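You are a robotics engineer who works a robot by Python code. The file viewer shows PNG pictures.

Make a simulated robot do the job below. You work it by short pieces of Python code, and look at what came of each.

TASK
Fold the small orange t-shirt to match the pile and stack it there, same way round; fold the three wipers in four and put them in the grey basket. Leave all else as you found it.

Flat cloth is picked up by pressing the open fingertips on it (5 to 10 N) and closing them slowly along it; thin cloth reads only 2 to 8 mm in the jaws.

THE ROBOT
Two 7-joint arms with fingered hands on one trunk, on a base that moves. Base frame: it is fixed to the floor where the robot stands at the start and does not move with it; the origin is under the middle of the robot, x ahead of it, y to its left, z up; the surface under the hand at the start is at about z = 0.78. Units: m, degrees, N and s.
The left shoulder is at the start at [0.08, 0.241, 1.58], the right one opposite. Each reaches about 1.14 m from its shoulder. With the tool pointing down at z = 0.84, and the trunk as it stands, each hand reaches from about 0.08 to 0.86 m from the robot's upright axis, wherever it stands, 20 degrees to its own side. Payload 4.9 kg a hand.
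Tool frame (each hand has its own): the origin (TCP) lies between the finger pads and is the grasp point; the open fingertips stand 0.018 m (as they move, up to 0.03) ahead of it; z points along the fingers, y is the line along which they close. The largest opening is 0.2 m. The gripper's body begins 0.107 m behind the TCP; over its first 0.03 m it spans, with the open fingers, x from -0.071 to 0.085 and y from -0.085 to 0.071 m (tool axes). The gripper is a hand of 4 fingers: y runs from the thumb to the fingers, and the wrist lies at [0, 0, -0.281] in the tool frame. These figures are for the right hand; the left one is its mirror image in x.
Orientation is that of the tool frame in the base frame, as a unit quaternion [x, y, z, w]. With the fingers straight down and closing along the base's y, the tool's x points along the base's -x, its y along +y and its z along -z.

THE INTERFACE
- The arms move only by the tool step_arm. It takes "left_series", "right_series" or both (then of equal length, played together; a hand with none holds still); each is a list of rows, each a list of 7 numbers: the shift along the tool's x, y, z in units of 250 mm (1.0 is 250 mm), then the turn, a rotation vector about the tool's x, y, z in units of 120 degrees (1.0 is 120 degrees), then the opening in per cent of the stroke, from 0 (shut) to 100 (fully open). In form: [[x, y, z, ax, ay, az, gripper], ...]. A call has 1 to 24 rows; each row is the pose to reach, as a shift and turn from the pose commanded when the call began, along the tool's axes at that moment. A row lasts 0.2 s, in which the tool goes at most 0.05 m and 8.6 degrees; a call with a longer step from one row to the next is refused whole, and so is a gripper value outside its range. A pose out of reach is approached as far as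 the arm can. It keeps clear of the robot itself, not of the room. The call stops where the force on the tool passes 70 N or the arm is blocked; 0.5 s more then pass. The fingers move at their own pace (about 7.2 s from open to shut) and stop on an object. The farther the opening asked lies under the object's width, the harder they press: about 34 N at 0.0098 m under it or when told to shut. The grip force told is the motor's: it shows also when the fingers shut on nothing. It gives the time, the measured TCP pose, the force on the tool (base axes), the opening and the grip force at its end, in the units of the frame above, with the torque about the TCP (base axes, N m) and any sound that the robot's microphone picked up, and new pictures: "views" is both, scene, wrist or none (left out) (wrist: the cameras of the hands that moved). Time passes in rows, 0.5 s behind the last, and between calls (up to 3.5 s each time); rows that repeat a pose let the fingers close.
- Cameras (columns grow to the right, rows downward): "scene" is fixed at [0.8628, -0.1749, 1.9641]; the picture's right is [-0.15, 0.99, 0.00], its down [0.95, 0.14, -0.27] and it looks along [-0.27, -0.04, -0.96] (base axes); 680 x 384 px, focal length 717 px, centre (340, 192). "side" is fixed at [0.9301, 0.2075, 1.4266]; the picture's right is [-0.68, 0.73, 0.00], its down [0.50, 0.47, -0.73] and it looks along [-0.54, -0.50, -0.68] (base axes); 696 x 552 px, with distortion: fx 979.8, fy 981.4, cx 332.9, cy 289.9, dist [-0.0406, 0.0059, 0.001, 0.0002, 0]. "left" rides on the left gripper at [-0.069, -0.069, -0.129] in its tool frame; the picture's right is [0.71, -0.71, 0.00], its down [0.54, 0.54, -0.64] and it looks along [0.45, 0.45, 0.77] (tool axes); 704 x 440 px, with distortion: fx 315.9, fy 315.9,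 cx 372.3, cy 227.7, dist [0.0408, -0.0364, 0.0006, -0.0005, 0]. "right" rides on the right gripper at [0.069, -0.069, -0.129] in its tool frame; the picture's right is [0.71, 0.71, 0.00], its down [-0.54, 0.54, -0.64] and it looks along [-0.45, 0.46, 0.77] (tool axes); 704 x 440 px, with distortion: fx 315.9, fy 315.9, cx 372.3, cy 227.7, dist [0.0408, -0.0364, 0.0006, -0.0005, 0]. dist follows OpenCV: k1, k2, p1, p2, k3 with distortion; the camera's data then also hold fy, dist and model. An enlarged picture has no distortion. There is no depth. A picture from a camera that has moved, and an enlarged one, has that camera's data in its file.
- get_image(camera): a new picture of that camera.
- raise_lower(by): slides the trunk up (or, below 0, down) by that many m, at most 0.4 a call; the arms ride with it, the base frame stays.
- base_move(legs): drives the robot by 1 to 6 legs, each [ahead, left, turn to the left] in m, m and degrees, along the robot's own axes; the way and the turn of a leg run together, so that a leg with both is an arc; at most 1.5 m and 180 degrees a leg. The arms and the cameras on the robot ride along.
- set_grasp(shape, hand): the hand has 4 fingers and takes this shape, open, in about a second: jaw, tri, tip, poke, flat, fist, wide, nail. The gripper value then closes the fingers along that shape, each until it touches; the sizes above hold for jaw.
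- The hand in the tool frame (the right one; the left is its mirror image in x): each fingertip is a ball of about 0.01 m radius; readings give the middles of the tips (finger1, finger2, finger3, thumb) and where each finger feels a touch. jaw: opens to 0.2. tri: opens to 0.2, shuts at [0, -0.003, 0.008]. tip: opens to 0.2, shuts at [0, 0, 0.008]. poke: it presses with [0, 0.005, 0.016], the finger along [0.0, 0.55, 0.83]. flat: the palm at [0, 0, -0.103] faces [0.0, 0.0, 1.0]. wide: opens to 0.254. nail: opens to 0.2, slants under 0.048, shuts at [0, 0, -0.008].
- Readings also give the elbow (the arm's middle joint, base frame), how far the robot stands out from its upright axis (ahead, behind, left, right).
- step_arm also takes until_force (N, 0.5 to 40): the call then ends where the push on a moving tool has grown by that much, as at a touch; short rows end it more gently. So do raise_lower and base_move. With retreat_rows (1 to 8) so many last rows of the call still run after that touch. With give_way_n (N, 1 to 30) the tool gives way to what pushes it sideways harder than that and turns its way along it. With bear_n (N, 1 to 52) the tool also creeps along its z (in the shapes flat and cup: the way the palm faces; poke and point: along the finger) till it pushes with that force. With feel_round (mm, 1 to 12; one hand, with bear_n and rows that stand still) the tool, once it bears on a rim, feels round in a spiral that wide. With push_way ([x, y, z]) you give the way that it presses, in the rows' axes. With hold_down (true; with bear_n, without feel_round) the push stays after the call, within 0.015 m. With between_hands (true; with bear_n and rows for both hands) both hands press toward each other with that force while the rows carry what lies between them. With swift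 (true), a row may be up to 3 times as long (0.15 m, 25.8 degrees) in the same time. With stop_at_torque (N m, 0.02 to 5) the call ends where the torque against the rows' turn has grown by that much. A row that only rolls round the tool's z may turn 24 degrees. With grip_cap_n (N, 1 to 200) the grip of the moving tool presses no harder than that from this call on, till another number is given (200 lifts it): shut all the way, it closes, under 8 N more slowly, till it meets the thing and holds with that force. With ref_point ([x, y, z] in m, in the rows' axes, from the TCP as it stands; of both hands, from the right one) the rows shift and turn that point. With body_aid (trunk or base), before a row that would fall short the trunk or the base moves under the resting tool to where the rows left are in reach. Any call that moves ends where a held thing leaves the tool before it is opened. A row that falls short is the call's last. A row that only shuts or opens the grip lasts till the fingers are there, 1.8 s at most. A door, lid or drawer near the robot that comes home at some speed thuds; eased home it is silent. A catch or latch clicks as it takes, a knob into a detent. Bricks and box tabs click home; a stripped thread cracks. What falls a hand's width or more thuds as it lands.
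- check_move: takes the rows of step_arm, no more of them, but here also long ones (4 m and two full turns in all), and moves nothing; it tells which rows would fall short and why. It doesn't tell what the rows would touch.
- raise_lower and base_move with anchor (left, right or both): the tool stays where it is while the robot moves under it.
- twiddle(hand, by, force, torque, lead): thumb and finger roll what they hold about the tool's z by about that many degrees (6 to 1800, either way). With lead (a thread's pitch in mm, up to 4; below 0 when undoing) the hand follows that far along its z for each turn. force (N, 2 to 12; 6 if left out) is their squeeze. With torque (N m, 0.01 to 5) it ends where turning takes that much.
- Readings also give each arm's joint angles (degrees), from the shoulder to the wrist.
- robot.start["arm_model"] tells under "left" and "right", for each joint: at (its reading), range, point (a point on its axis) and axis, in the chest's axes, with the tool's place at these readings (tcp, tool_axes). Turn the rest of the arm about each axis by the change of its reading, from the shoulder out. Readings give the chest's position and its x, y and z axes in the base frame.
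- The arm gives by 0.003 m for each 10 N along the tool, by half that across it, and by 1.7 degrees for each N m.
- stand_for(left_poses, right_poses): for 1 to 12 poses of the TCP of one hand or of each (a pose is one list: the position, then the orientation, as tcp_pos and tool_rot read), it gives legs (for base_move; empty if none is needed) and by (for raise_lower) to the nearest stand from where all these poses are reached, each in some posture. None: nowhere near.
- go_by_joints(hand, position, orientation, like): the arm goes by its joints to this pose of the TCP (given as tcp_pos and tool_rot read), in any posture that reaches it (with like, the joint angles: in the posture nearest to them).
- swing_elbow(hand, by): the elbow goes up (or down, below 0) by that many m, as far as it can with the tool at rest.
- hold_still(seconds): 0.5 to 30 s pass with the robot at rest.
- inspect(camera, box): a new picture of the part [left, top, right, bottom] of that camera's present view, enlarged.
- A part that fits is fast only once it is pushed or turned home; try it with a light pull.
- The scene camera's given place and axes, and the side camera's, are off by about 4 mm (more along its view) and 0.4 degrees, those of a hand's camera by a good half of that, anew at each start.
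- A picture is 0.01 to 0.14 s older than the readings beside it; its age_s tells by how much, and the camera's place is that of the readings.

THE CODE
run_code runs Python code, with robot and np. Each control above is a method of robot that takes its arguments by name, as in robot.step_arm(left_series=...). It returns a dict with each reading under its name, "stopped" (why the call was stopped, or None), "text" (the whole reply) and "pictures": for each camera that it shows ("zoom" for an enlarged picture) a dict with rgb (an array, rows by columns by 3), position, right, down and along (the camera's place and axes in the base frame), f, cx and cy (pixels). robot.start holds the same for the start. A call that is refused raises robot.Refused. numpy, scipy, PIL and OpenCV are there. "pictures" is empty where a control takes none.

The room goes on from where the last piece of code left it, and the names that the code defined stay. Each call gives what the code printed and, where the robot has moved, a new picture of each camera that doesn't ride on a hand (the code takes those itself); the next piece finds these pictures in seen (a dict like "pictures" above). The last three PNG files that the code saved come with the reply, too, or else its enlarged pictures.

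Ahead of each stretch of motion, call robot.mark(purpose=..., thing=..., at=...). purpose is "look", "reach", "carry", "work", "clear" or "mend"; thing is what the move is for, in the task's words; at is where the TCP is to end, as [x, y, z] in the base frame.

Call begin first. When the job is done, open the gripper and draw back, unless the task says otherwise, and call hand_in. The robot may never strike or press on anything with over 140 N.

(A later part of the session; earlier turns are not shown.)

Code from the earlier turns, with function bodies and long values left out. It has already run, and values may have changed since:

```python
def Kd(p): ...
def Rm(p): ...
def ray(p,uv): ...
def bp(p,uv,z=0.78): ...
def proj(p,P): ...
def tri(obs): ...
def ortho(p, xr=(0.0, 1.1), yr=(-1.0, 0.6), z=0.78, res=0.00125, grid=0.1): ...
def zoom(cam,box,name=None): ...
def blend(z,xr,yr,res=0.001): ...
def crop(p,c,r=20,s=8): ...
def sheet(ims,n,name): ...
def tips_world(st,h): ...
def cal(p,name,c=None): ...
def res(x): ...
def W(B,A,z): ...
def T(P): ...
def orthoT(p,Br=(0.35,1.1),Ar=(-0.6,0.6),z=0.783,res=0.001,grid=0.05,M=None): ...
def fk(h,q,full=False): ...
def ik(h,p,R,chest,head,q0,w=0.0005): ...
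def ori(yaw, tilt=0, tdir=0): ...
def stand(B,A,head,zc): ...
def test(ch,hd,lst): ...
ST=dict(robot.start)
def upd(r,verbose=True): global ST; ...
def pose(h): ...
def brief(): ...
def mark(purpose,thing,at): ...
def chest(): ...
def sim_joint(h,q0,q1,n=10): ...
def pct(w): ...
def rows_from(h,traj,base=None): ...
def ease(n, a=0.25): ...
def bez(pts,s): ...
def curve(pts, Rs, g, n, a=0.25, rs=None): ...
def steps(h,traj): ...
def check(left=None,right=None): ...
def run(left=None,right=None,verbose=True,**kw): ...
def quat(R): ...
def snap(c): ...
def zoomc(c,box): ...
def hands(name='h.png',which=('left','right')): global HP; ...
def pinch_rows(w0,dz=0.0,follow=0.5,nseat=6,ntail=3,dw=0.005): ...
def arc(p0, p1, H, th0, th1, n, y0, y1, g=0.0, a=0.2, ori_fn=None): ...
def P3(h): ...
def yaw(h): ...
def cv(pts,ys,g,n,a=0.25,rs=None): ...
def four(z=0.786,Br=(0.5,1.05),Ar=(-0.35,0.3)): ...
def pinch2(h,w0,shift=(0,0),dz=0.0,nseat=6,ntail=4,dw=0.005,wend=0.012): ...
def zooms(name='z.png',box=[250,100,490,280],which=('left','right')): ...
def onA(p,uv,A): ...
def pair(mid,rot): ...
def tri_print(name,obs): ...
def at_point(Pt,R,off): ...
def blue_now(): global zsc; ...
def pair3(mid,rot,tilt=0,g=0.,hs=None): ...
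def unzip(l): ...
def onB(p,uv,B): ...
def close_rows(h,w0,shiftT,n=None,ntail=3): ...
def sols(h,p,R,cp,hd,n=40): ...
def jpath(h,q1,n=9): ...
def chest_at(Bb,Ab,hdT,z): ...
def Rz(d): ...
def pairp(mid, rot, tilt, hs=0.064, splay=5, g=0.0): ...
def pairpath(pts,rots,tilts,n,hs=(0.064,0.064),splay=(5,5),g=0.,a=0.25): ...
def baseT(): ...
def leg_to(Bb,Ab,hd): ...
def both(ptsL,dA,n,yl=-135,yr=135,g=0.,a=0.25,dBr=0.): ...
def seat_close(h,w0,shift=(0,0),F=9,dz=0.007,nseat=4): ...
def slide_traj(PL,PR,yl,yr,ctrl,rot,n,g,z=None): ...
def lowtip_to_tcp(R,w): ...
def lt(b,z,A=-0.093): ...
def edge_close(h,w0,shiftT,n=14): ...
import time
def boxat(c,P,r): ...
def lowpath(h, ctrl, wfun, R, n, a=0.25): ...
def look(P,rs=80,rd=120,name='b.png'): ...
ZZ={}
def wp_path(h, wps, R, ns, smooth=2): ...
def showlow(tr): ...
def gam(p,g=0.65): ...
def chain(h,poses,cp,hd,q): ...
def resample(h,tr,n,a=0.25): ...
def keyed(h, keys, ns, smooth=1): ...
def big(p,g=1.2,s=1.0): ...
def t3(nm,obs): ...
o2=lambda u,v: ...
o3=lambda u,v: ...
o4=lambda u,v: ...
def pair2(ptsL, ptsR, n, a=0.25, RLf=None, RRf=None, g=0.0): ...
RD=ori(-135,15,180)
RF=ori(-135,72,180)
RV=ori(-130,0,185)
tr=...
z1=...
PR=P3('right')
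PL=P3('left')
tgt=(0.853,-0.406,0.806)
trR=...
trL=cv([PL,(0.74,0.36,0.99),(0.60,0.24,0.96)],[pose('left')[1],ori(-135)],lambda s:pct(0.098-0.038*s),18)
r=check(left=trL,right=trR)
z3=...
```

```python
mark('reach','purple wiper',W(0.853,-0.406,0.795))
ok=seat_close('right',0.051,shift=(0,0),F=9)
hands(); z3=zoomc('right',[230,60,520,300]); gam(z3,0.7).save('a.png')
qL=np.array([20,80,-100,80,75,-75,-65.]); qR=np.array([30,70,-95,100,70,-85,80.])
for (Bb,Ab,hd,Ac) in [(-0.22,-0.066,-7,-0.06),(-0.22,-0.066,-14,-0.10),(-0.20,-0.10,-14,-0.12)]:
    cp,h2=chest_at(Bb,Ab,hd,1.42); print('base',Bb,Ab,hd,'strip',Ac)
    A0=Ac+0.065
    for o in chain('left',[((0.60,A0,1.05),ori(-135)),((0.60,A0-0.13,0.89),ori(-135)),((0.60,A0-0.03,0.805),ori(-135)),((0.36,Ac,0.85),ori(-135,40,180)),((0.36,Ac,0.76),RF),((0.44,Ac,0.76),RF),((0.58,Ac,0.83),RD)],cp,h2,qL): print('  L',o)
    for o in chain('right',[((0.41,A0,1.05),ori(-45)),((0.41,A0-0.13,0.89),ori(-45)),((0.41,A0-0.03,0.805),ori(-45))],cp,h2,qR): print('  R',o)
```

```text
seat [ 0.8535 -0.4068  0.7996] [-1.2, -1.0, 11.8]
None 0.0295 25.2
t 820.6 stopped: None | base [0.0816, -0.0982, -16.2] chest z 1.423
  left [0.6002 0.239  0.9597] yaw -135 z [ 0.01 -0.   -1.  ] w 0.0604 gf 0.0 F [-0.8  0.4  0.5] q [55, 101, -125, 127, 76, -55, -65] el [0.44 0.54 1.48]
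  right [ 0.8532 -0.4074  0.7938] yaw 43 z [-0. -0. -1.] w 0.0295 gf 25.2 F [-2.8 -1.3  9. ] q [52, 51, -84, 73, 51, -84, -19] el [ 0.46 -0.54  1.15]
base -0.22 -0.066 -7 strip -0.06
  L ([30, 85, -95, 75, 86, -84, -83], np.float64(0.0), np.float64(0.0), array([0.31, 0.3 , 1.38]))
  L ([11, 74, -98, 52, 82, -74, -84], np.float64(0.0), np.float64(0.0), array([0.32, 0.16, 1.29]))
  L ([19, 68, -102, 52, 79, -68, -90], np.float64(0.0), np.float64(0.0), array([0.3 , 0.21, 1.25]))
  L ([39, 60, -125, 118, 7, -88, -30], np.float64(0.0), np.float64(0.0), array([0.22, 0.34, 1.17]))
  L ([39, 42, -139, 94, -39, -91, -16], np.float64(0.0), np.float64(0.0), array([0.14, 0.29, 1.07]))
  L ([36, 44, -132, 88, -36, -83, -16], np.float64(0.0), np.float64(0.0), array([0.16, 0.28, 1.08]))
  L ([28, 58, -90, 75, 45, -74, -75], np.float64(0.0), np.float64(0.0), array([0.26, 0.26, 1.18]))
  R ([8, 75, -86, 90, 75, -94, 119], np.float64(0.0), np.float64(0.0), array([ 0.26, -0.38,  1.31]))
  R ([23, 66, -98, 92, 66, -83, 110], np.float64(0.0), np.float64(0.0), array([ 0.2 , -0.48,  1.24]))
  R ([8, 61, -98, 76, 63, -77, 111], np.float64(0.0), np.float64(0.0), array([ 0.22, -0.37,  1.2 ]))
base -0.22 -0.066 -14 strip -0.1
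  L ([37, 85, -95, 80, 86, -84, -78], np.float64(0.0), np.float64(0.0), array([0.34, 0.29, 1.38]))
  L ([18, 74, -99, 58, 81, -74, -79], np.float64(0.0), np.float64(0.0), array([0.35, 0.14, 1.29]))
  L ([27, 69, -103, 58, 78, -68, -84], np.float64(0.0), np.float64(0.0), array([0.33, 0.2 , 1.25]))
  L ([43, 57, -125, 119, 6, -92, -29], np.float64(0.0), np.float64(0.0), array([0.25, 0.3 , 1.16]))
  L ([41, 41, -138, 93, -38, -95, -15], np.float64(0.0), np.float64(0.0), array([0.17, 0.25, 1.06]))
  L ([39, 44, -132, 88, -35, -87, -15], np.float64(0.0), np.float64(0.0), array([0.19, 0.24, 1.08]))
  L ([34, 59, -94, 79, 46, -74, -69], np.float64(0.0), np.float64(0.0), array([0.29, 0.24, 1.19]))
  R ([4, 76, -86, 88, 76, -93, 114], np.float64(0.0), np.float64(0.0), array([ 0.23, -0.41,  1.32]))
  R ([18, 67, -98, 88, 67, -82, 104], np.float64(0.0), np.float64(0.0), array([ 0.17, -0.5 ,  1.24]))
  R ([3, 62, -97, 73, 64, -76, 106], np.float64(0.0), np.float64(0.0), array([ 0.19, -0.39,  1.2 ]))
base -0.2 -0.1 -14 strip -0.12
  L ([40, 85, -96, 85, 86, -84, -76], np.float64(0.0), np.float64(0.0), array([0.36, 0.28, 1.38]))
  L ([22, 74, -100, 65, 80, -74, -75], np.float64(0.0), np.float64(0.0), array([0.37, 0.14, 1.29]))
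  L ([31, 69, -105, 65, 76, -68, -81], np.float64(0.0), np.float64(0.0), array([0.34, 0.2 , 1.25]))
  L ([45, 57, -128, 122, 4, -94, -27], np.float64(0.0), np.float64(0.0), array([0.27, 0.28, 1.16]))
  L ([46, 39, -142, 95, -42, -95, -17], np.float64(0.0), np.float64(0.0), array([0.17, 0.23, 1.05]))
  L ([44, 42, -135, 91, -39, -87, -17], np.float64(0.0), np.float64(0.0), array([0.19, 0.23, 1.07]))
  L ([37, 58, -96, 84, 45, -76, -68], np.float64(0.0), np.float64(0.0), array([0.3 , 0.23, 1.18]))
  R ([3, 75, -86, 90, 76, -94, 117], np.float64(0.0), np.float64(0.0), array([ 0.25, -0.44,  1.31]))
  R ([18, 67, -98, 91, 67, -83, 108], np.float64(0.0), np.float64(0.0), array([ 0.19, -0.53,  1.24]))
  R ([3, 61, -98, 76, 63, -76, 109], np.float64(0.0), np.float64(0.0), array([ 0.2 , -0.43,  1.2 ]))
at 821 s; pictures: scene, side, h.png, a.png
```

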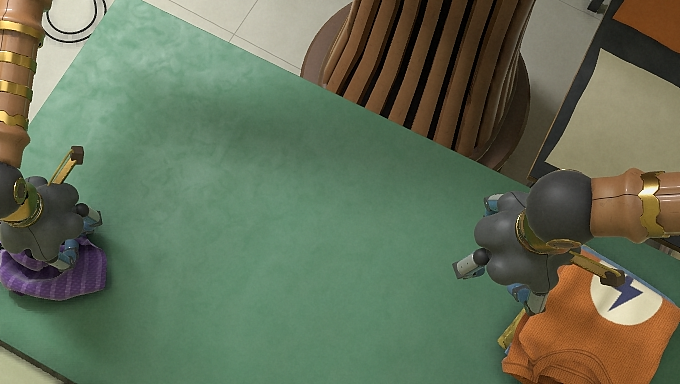

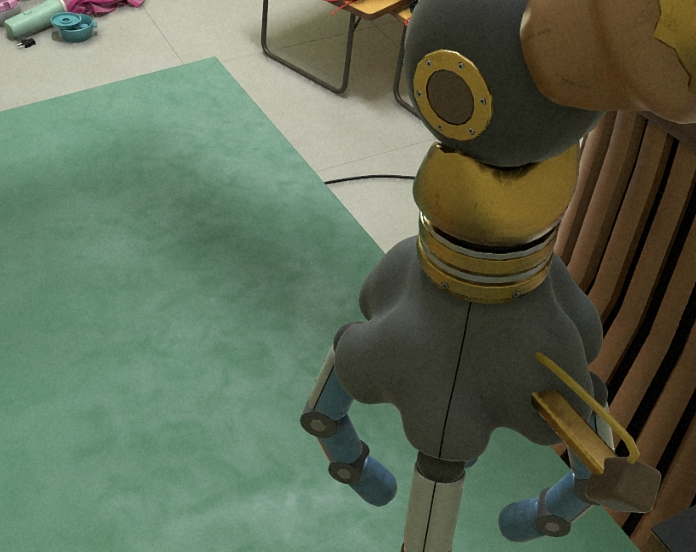

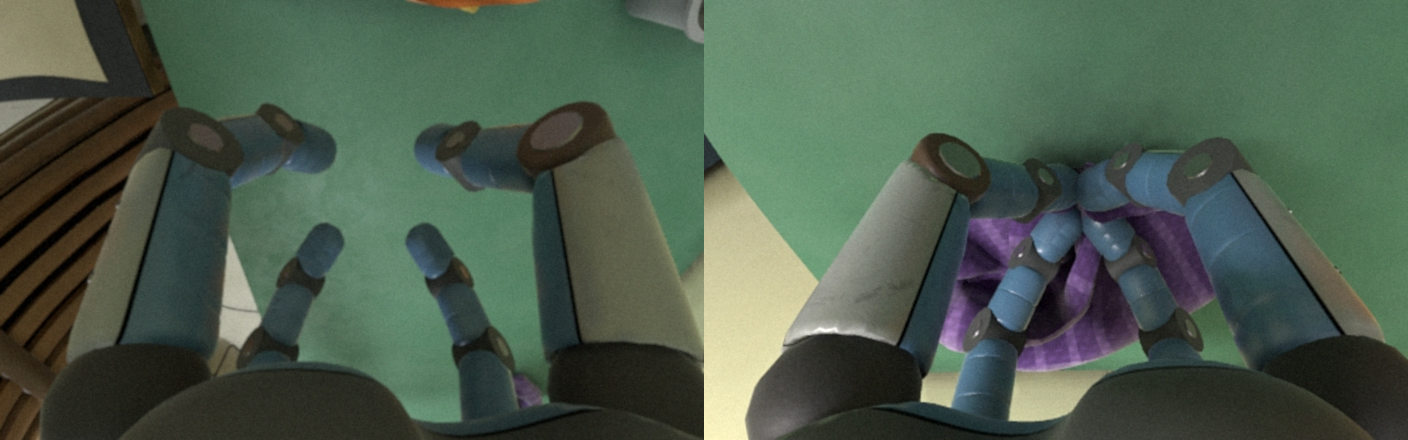

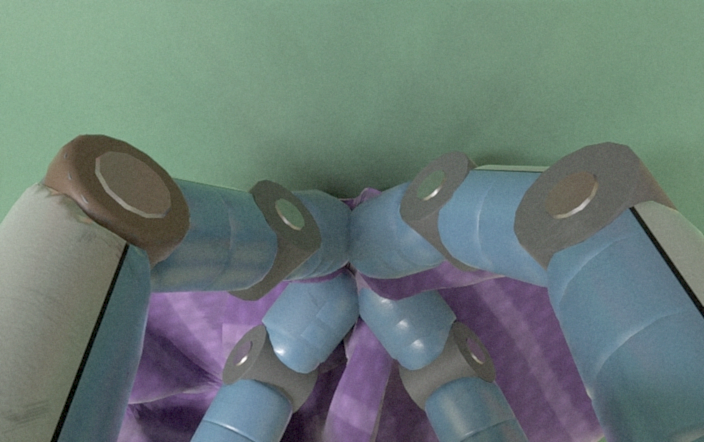

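```python
PR=P3('right')
trR=cv([PR,(0.83,-0.40,0.87),(0.68,-0.33,0.87),(0.52,-0.17,0.825)],[pose('right')[1],ori(5),ori(-28)],0.,20,a=0.2)
r=check(right=trR)
if 'every row' in r['text'] and steps('right',trR)[1]<8.6:
    mark('work','purple wiper',trR[-1][0]); run(right=trR); hands(); look((0.64,-0.25,0.79),110,170,'b.png')
    sheet([orthoT(ZZ['scene'],(0.45,0.88),(-0.48,-0.02),0.785,0.0007,0.05),orthoT(HP['right'],(0.45,0.88),(-0.48,-0.02),0.785,0.0007,0.05)],2,'o.png')
```

```text
right max step (np.float64(0.0254), np.float64(4.4))
every row is in reach
right fingertips at the last pose, as now bent (base frame): [[0.442, -0.32, 0.821], [0.445, -0.339, 0.819], [0.427, -0.339, 0.819], [0.426, -0.319, 0.819]]
t 825.7 stopped: None | base [0.0816, -0.0982, -16.2] chest z 1.4223
  left [0.6004 0.2394 0.9594] yaw -135 z [ 0.01 -0.   -1.  ] w 0.0604 gf 0.1 F [-1.2 -0.4 -0.1] q [55, 101, -125, 127, 76, -55, -65] el [0.44 0.54 1.48]
  right [ 0.5199 -0.1697  0.8217] yaw -28 z [ 0.    0.01 -1.  ] w 0.0255 gf 24.3 F [-0.3 -0.5  0.5] q [82, 31, -124, 126, 27, -105, 85] el [ 0.28 -0.5   1.03]
at 826 s; pictures: scene, side, h.png, b.png, o.png
```

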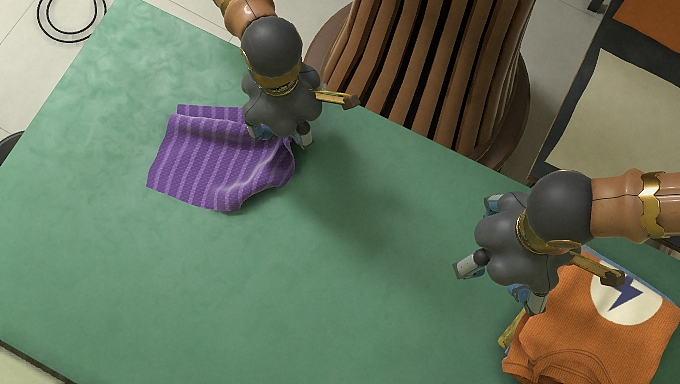

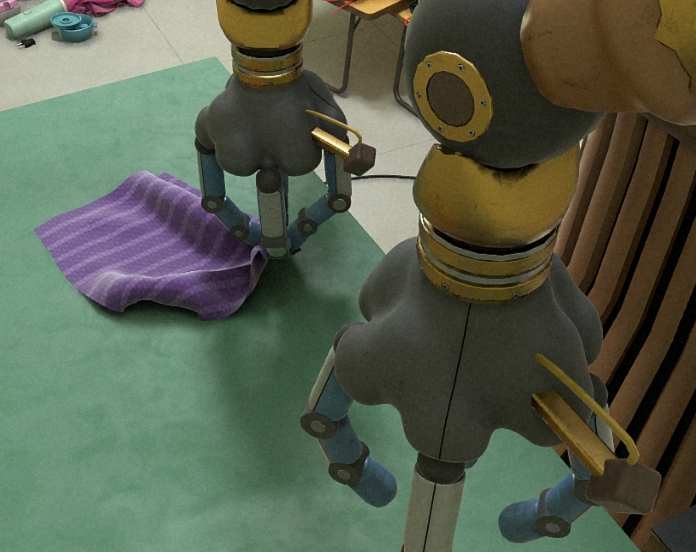

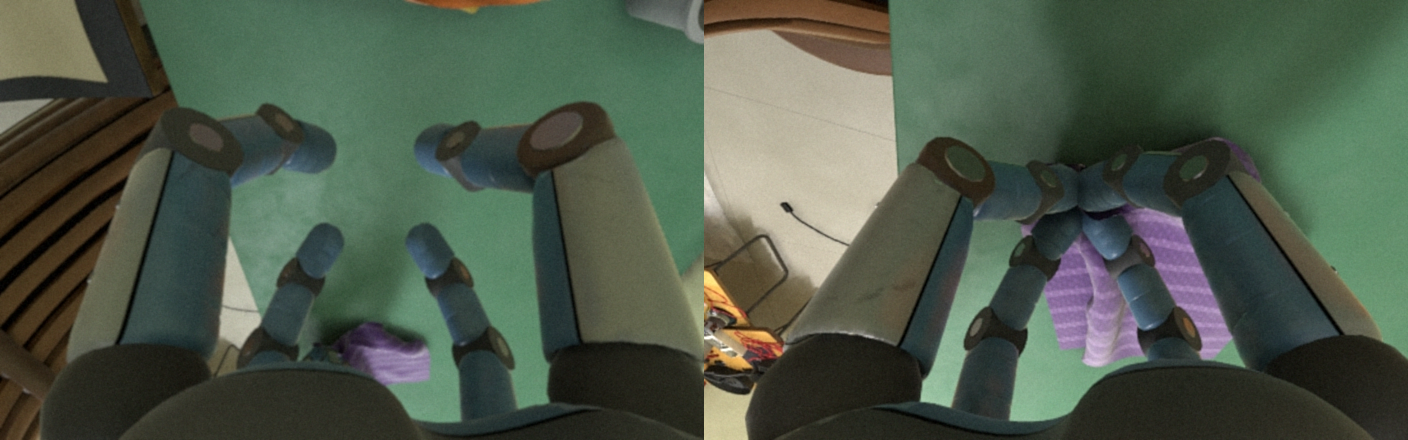

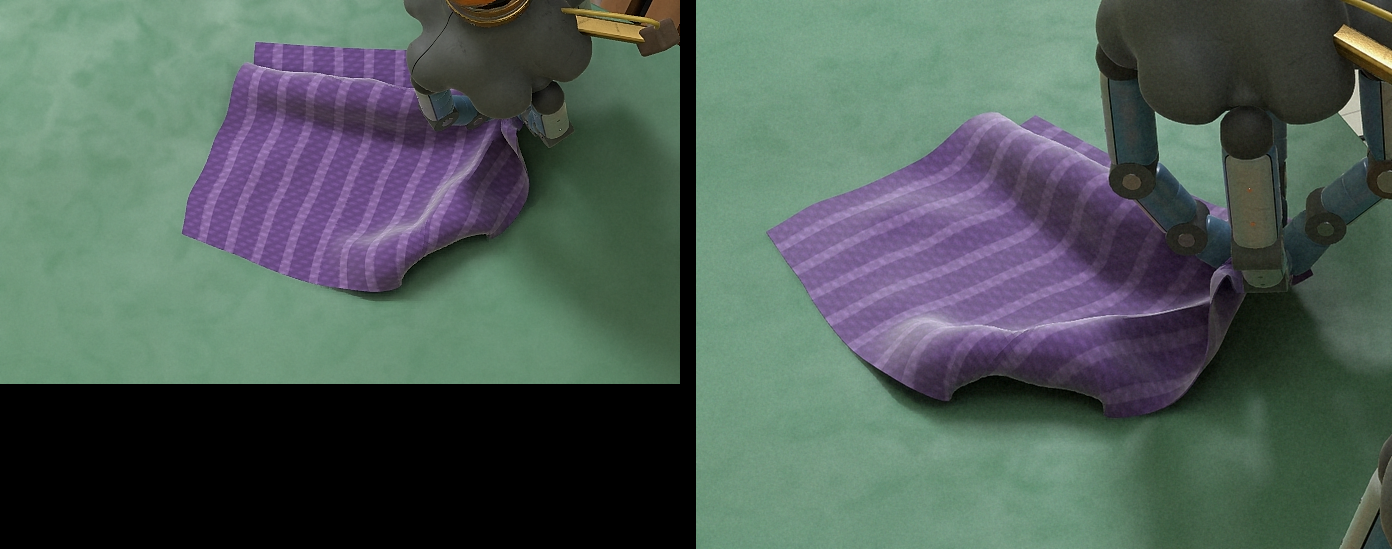

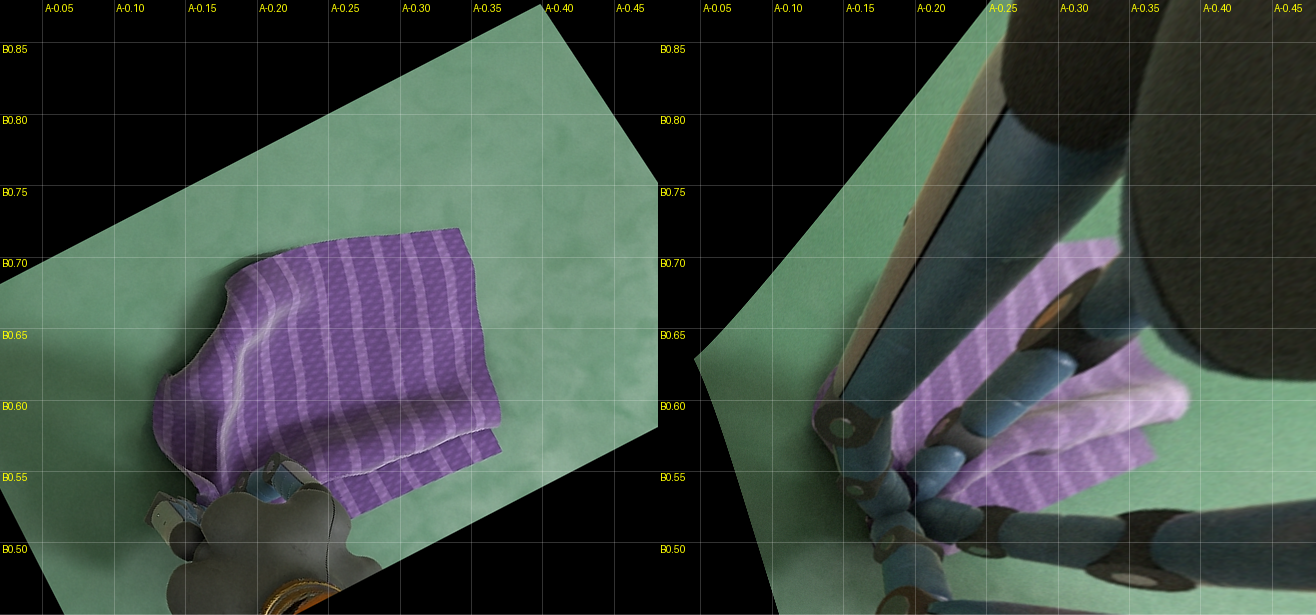

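```python
print(T(bp(ZZ['scene'],(182,234),0.781)),T(bp(ZZ['side'],(766-696,231),0.781)),T(bp(ZZ['scene'],(255,42),0.781)))
trR=keyed('right',[(0.519,-0.169,0.82,ori(-28),0.054),(0.525,-0.175,0.87,ori(-29),0.06),(0.60,-0.24,0.89,ori(-33),0.06),(0.676,-0.308,0.86,ori(-36),0.06),(0.682,-0.313,0.806,ori(-36),0.06)],[6,3,3,3,4],smooth=1)
r=check(right=trR)
if 'every row' in r['text']:
    mark('reach','purple wiper',trR[-1][0]); run(right=trR); hands(); look((0.62,-0.27,0.79),100,150,'b.png')
    sheet([orthoT(ZZ['scene'],(0.45,0.78),(-0.42,-0.08),0.783,0.0006,0.05),orthoT(HP['right'],(0.45,0.78),(-0.42,-0.08),0.783,0.0006,0.05)],2,'o.png')
```

```text
[ 0.72045075 -0.34157343  0.781     ] [ 0.71895    -0.34334434  0.781     ] [ 0.56352463 -0.37259872  0.781     ]
right max step (np.float64(0.0354), np.float64(1.3))
every row is in reach
right fingertips at the last pose, as now bent (base frame): [[0.549, -0.51, 0.805], [0.549, -0.528, 0.803], [0.532, -0.525, 0.803], [0.535, -0.507, 0.803]]
t 830.5 stopped: None | base [0.0816, -0.0982, -16.2] chest z 1.4223
  left [0.6006 0.2388 0.9595] yaw -135 z [ 0. -0. -1.] w 0.0604 gf 0.2 F [-1.  -0.2 -0.9] q [55, 101, -125, 127, 76, -55, -65] el [0.44 0.54 1.48]
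  right [ 0.6815 -0.3128  0.806 ] yaw -36 z [-0.   -0.01 -1.  ] w 0.0583 gf 0.1 F [-0.5  0.6  0. ] q [69, 50, -106, 106, 47, -89, 83] el [ 0.37 -0.59  1.13]
at 831 s; pictures: scene, side, h.png, b.png, o.png
```

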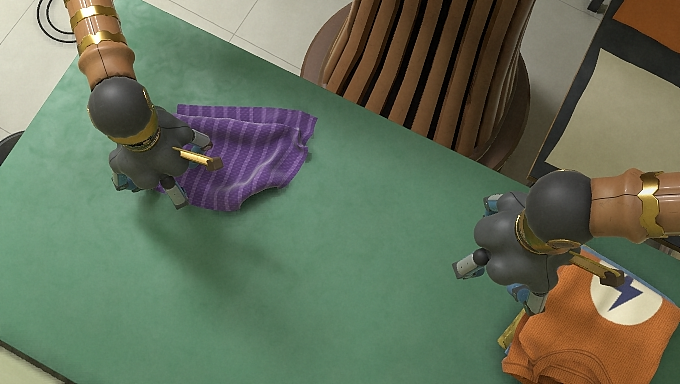

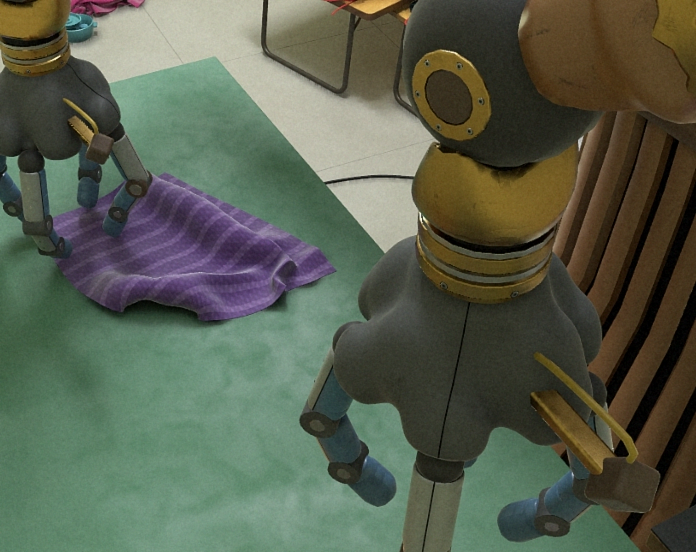

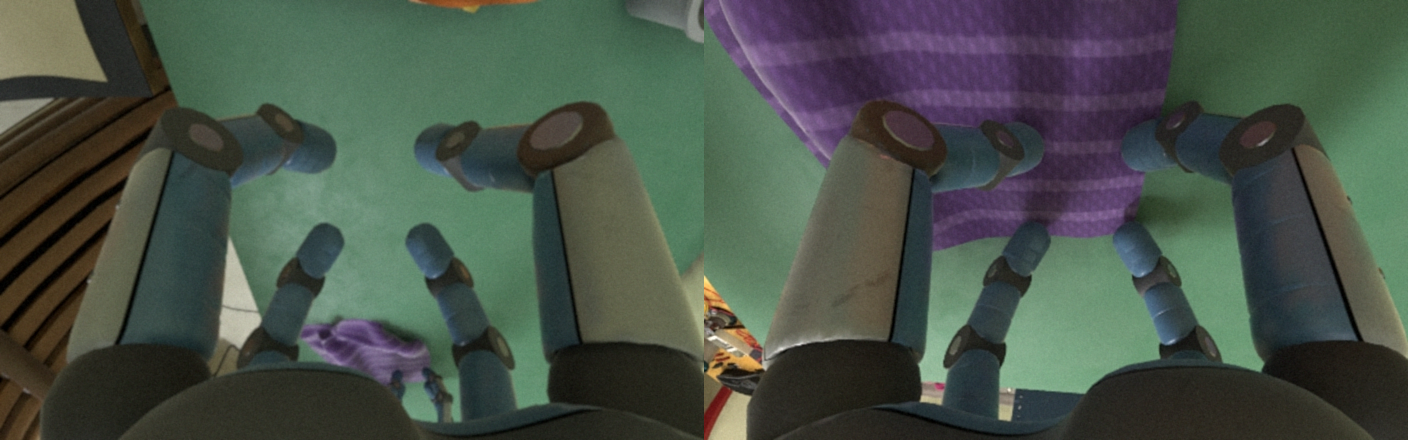

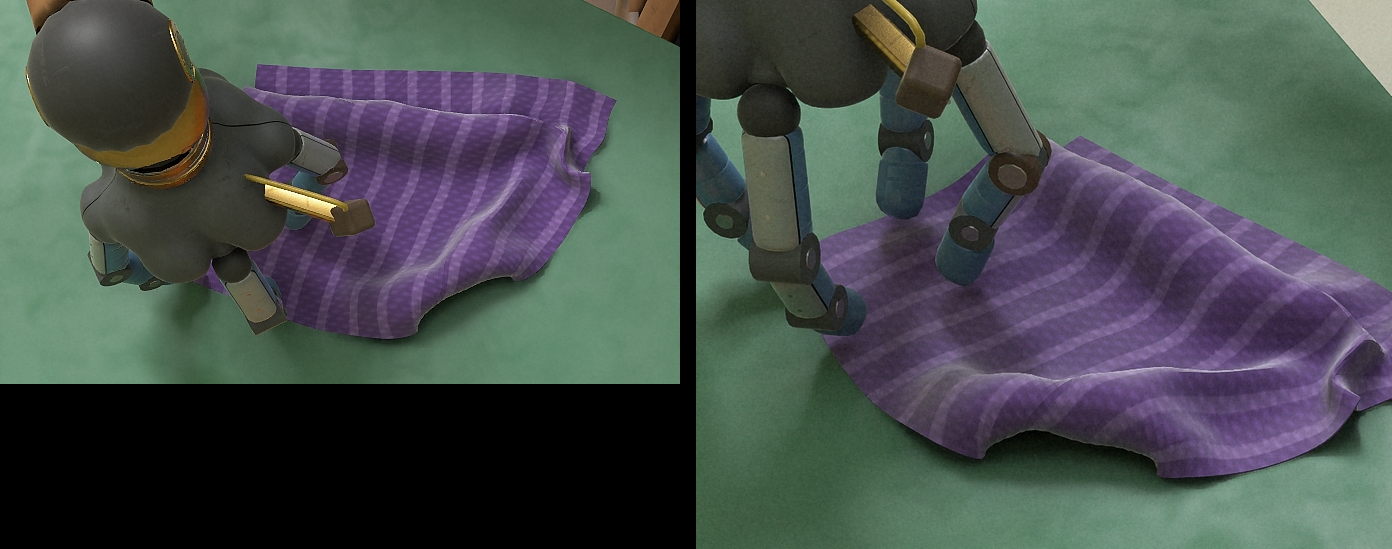

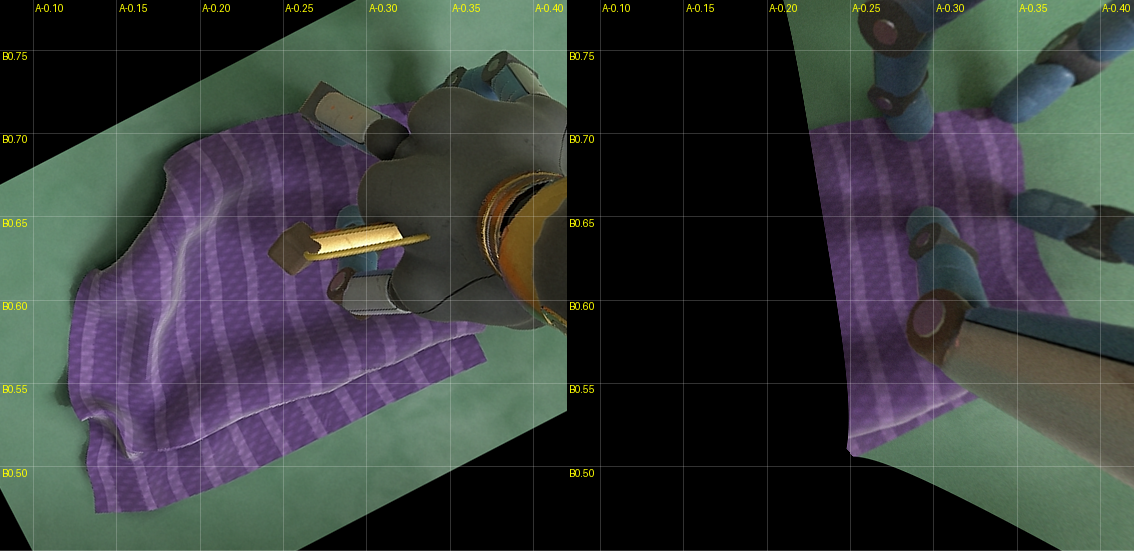

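```python
mark('reach','purple wiper',W(0.681,-0.313,0.795))
ok=seat_close('right',0.06,shift=(0,0),F=9)
if ok and not ST['stopped']:
    PR=P3('right')
    trR=cv([PR,(0.70,-0.307,0.825),(0.79,-0.272,0.815)],[pose('right')[1],ori(-33)],0.,10)
    mark('work','purple wiper',trR[-1][0]); run(right=trR)
hands(); look((0.63,-0.27,0.79),110,170,'b.png')
sheet([orthoT(ZZ['scene'],(0.45,0.82),(-0.42,-0.04),0.783,0.0006,0.05),orthoT(ZZ['side'],(0.45,0.82),(-0.42,-0.04),0.783,0.0006,0.05)],2,'o.png')
```

```text
seat [ 0.6817 -0.3126  0.7995] [-2.4, -0.2, 12.7]
None 0.0276 25.1
t 836.5 stopped: None | base [0.0816, -0.0982, -16.2] chest z 1.4223
  left [0.6002 0.2392 0.9596] yaw -135 z [ 0.01 -0.   -1.  ] w 0.0604 gf 0.1 F [-1.3 -0.2 -1.2] q [55, 101, -125, 127, 76, -55, -65] el [0.44 0.54 1.48]
  right [ 0.6808 -0.3121  0.7927] yaw -36 z [-0.01  0.   -1.  ] w 0.0276 gf 25.1 F [-2.   1.8  8.9] q [69, 49, -107, 105, 46, -88, 82] el [ 0.37 -0.59  1.12]
t 838.9 stopped: None | base [0.0816, -0.0982, -16.2] chest z 1.4227
  left [0.6004 0.2389 0.9596] yaw -135 z [ 0. -0. -1.] w 0.0604 gf 0.1 F [-1.3  0.1 -1.2] q [55, 101, -125, 127, 76, -55, -65] el [0.44 0.54 1.49]
  right [ 0.791  -0.2733  0.8122] yaw -33 z [ 0.01 -0.01 -1.  ] w 0.0258 gf 24.9 F [-0.2 -0.5 -0.6] q [51, 52, -94, 90, 51, -86, 77] el [ 0.47 -0.54  1.15]
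at 839 s; pictures: scene, side, h.png, b.png, o.png
```

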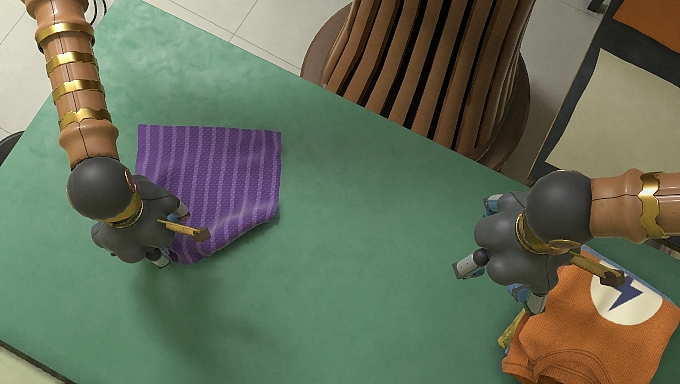

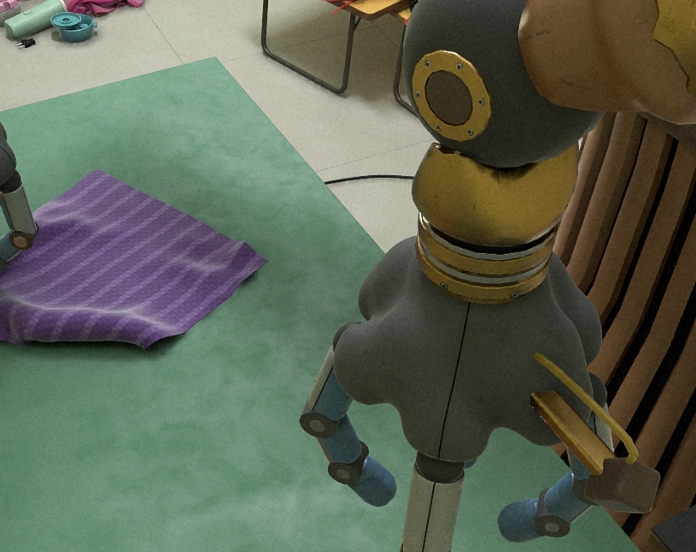

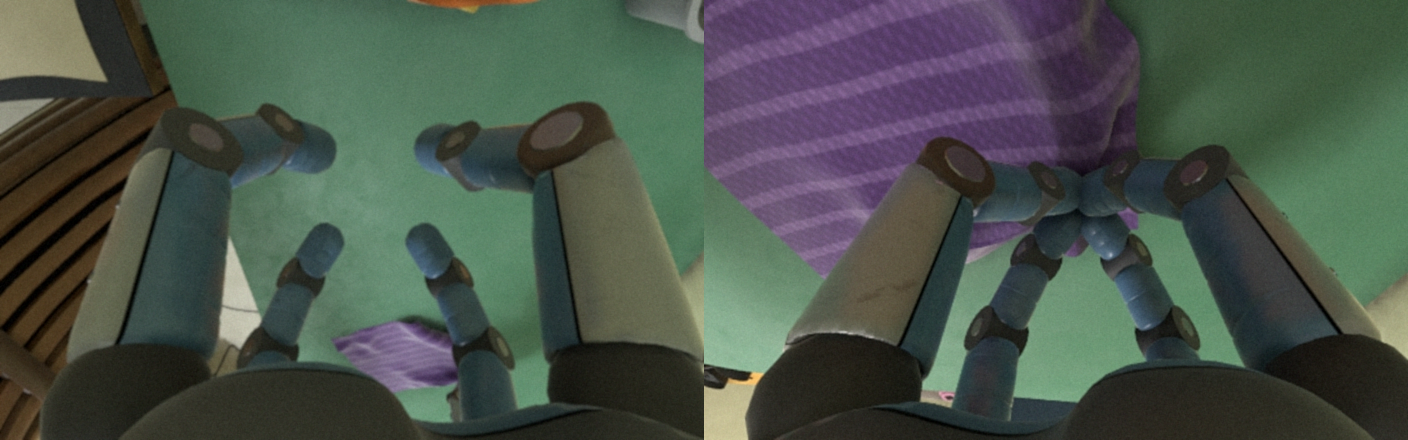

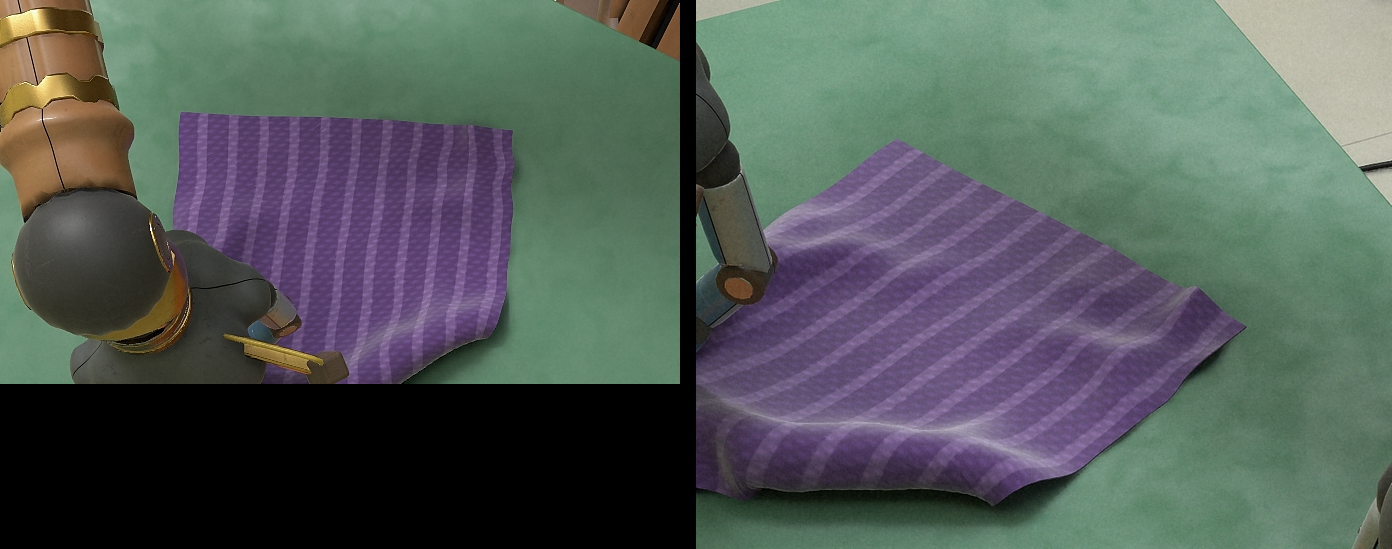

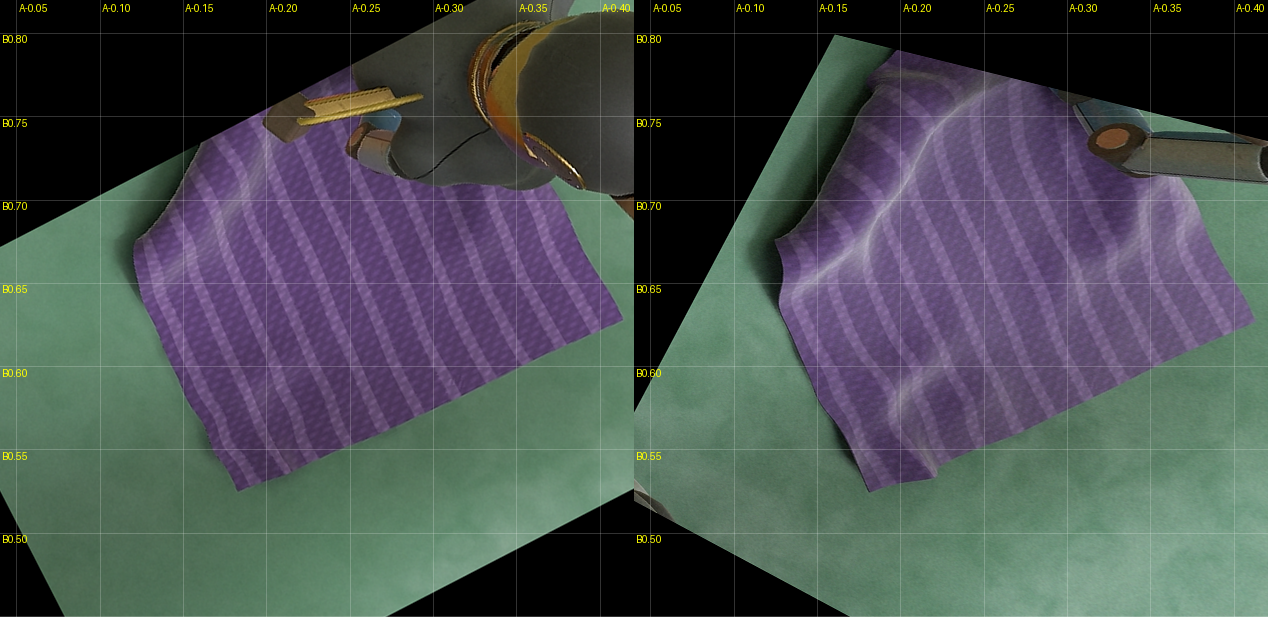

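```python
zc=ZZ['scene']
c4=T(bp(zc,(180,112),0.781)); c1=T(bp(zc,(512,131),0.781)); e4=T(bp(zc,(178,190),0.781)); e1=T(bp(zc,(511,215),0.781)); m=T(bp(zc,(280,116),0.781)); m1=T(bp(zc,(420,122),0.781))
print(c4,c1,e4,e1)
un=lambda v:(v/np.linalg.norm(v[:2]))*[1,1,0]
cR=c4+0.036*(un(e4-c4)+un(m-c4)); cL=c1+0.036*(un(e1-c1)+un(m1-c1))
bR=np.degrees(np.arctan2(*(cR-c4)[[1,0]])); bL=np.degrees(np.arctan2(*(cL-c1)[[1,0]])); print(cR,cL,bR,bL,np.linalg.norm(cR-cL))
yR=bR; yL=bL-180
trR=keyed('right',[(0.791,-0.273,0.812,ori(-33),0.054),(0.787,-0.277,0.86,ori(-25),0.06),(0.73,-0.33,0.885,ori(15),0.06),(cR[0]+0.01,cR[1]-0.005,0.865,ori(yR-8),0.06),(cR[0],cR[1],0.806,ori(yR),0.06)],[6,3,5,6,4],smooth=1)
PL=P3('left')
trL=cv([PL,(0.57,0.0,0.96),(cL[0]-0.005,cL[1]+0.02,0.93),(cL[0],cL[1],0.806)],[pose('left')[1],ori(yL),ori(yL)],pct(0.06),24,rs=[0,0.85,1])
print([round(float(np.linalg.norm((a[0]-b[0])[:2])),3) for a,b in zip(trL,trR)])
r=check(left=trL,right=trR)
```

```text
[ 0.62844409 -0.41461815  0.781     ] [ 0.52559705 -0.18264812  0.781     ] [ 0.68249923 -0.3828424   0.781     ] [ 0.58463077 -0.15116593  0.781     ]
[ 0.64429127 -0.36373515  0.781     ] [ 0.5705335 -0.199212   0.781    ] 72.70113215030749 -20.234231065923723 0.18029996510263277
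[0.541, 0.532, 0.519, 0.503, 0.483, 0.462, 0.441, 0.42, 0.401, 0.383, 0.365, 0.348, 0.331, 0.313, 0.293, 0.272, 0.252, 0.234, 0.217, 0.204, 0.195, 0.188, 0.184, 0.18]
left max step (np.float64(0.0254), np.float64(3.9))
right max step (np.float64(0.0163), np.float64(8.6))
every row is in reach
left fingertips at the last pose, as now bent (base frame): [[0.501, -0.344, 0.797], [0.446, -0.35, 0.797], [0.451, -0.405, 0.796], [0.507, -0.399, 0.796]]
right fingertips at the last pose, as now bent (base frame): [[0.483, -0.549, 0.804], [0.496, -0.545, 0.804], [0.498, -0.559, 0.804], [0.483, -0.563, 0.803]]
at 839 s; pictures: scene, side
```

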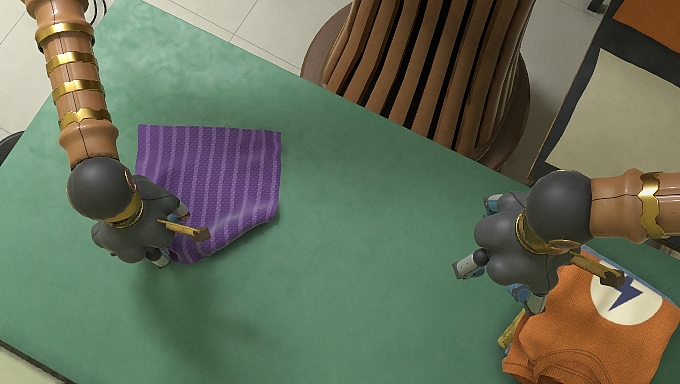

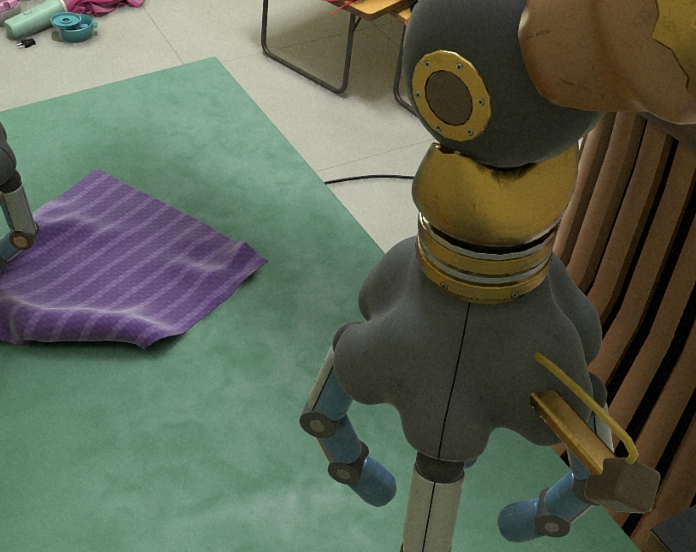

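```python
trR=keyed('right',[(0.791,-0.273,0.812,ori(-33),0.054),(0.787,-0.277,0.86,ori(-22),0.06),(0.73,-0.33,0.885,ori(17),0.06),(cR[0]+0.01,cR[1]-0.005,0.865,ori(yR-9),0.06),(cR[0],cR[1],0.806,ori(yR),0.06)],[6,3,5,6,4],smooth=1)
r=check(left=trL,right=trR)
if 'every row' in r['text'] and steps('right',trR)[1]<8.5:
    mark('reach','purple wiper',trL[-1][0]); run(left=trL,right=trR); hands()
    sheet([orthoT(HP['left'],(0.48,0.74),(-0.45,-0.12),0.781,0.0005,0.02),orthoT(HP['right'],(0.48,0.74),(-0.45,-0.12),0.781,0.0005,0.02)],2,'o.png')
    for h in('left','right'): print(np.array([T(v) for v in tips_world(ST,h)]).round(3))
```

```text
left max step (np.float64(0.0254), np.float64(3.9))
right max step (np.float64(0.0163), np.float64(8.2))
every row is in reach
left fingertips at the last pose, as now bent (base frame): [[0.501, -0.344, 0.797], [0.446, -0.35, 0.797], [0.451, -0.405, 0.796], [0.507, -0.399, 0.796]]
right fingertips at the last pose, as now bent (base frame): [[0.483, -0.549, 0.804], [0.496, -0.545, 0.804], [0.498, -0.559, 0.804], [0.483, -0.563, 0.803]]
t 844.7 stopped: None | base [0.0816, -0.0982, -16.2] chest z 1.4224
  left [ 0.5719 -0.1991  0.8049] yaw 160 z [-0.  0. -1.] w 0.0604 gf 0.1 F [2.  2.2 0.3] q [-3, 80, -125, 96, 74, -58, -96] el [0.61 0.14 1.32]
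  right [ 0.6435 -0.3639  0.8051] yaw 73 z [-0. -0. -1.] w 0.0582 gf 0.0 F [-0.9  0.2  0. ] q [70, 68, -121, 112, 57, -72, -16] el [ 0.4  -0.66  1.24]
[[ 0.586 -0.162  0.797]
 [ 0.535 -0.185  0.797]
 [ 0.559 -0.236  0.796]
 [ 0.609 -0.213  0.797]]
[[ 0.606 -0.352  0.798]
 [ 0.655 -0.327  0.796]
 [ 0.681 -0.375  0.796]
 [ 0.632 -0.401  0.797]]
at 845 s; pictures: scene, side, h.png, o.png
```

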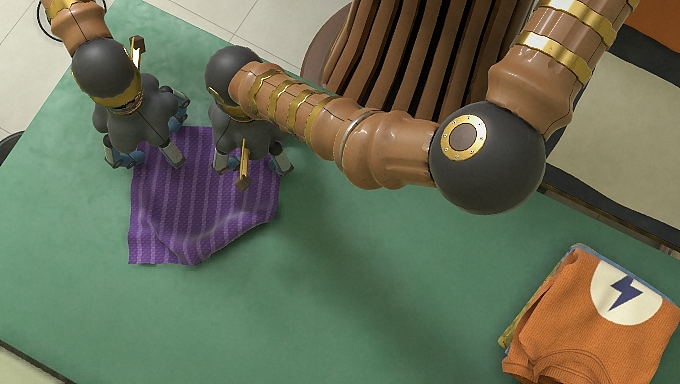

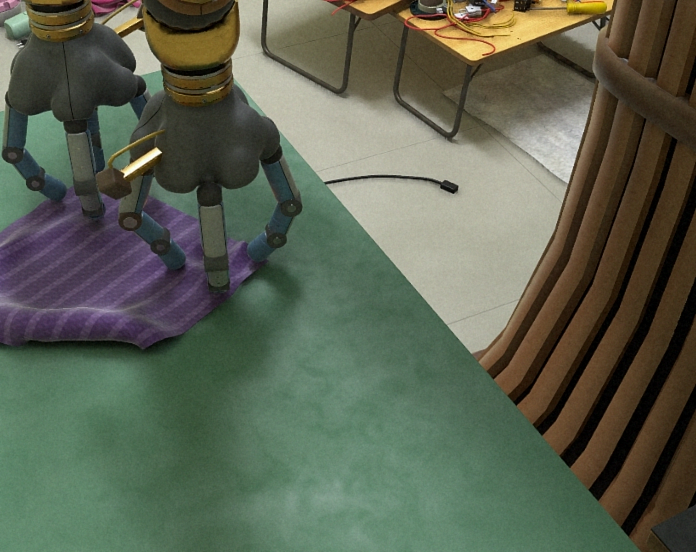

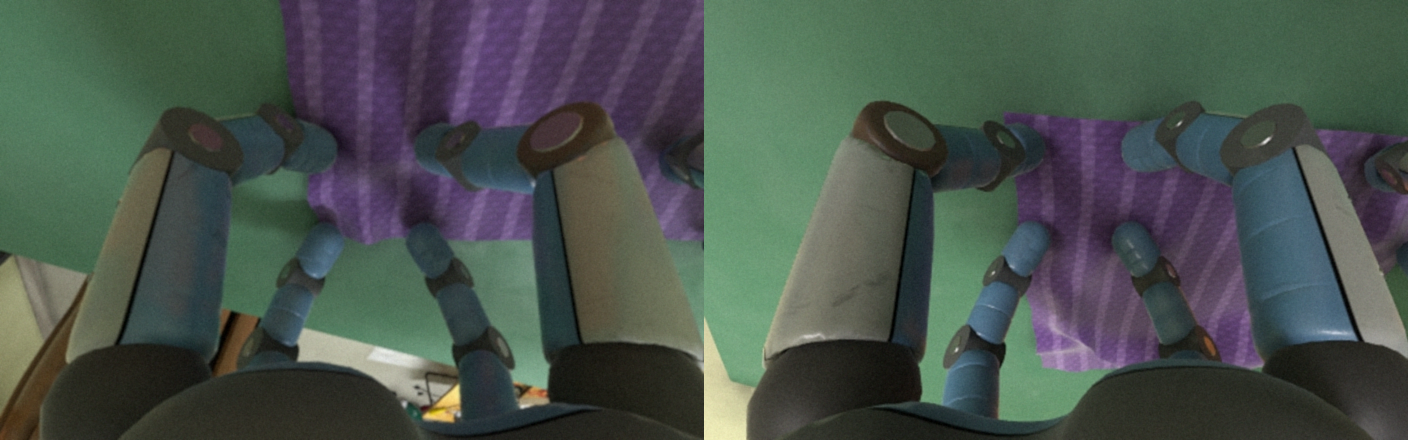

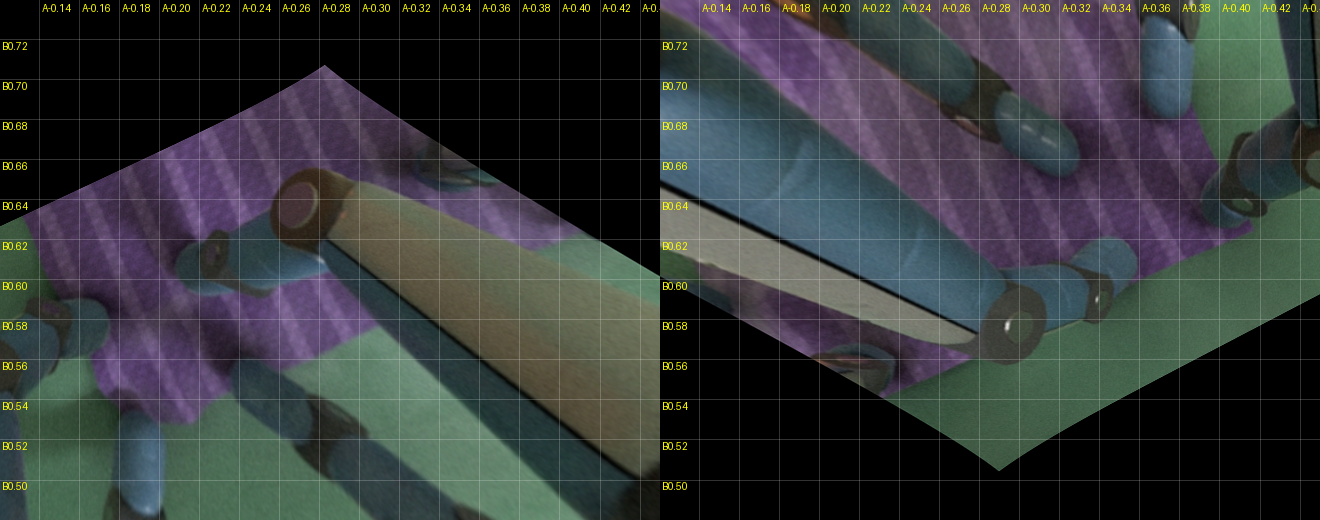

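```python
mark('reach','purple wiper',W(0.585,-0.203,0.795))
ok=seat_close('left',0.06,shift=(0.016,-0.003),F=9)
hands()
sheet([orthoT(HP['left'],(0.48,0.74),(-0.45,-0.12),0.781,0.0005,0.02),orthoT(HP['right'],(0.48,0.74),(-0.45,-0.12),0.781,0.0005,0.02)],2,'o.png')
```

```text
seat [ 0.5721 -0.1993  0.7994] [2.0, 0.9, 10.3]
None 0.0261 24.9
t 849.0 stopped: None | base [0.0816, -0.0982, -16.2] chest z 1.4224
  left [ 0.5876 -0.2025  0.7935] yaw 160 z [-0.  0. -1.] w 0.0261 gf 24.9 F [-2.6  1.7  7.5] q [-4, 78, -124, 92, 74, -57, -99] el [0.61 0.14 1.31]
  right [ 0.6432 -0.3638  0.8052] yaw 73 z [ 0. -0. -1.] w 0.0582 gf 0.1 F [-1.7 -0.   0.2] q [70, 68, -121, 111, 57, -72, -16] el [ 0.4  -0.66  1.24]
at 849 s; pictures: scene, side, h.png, o.png
```

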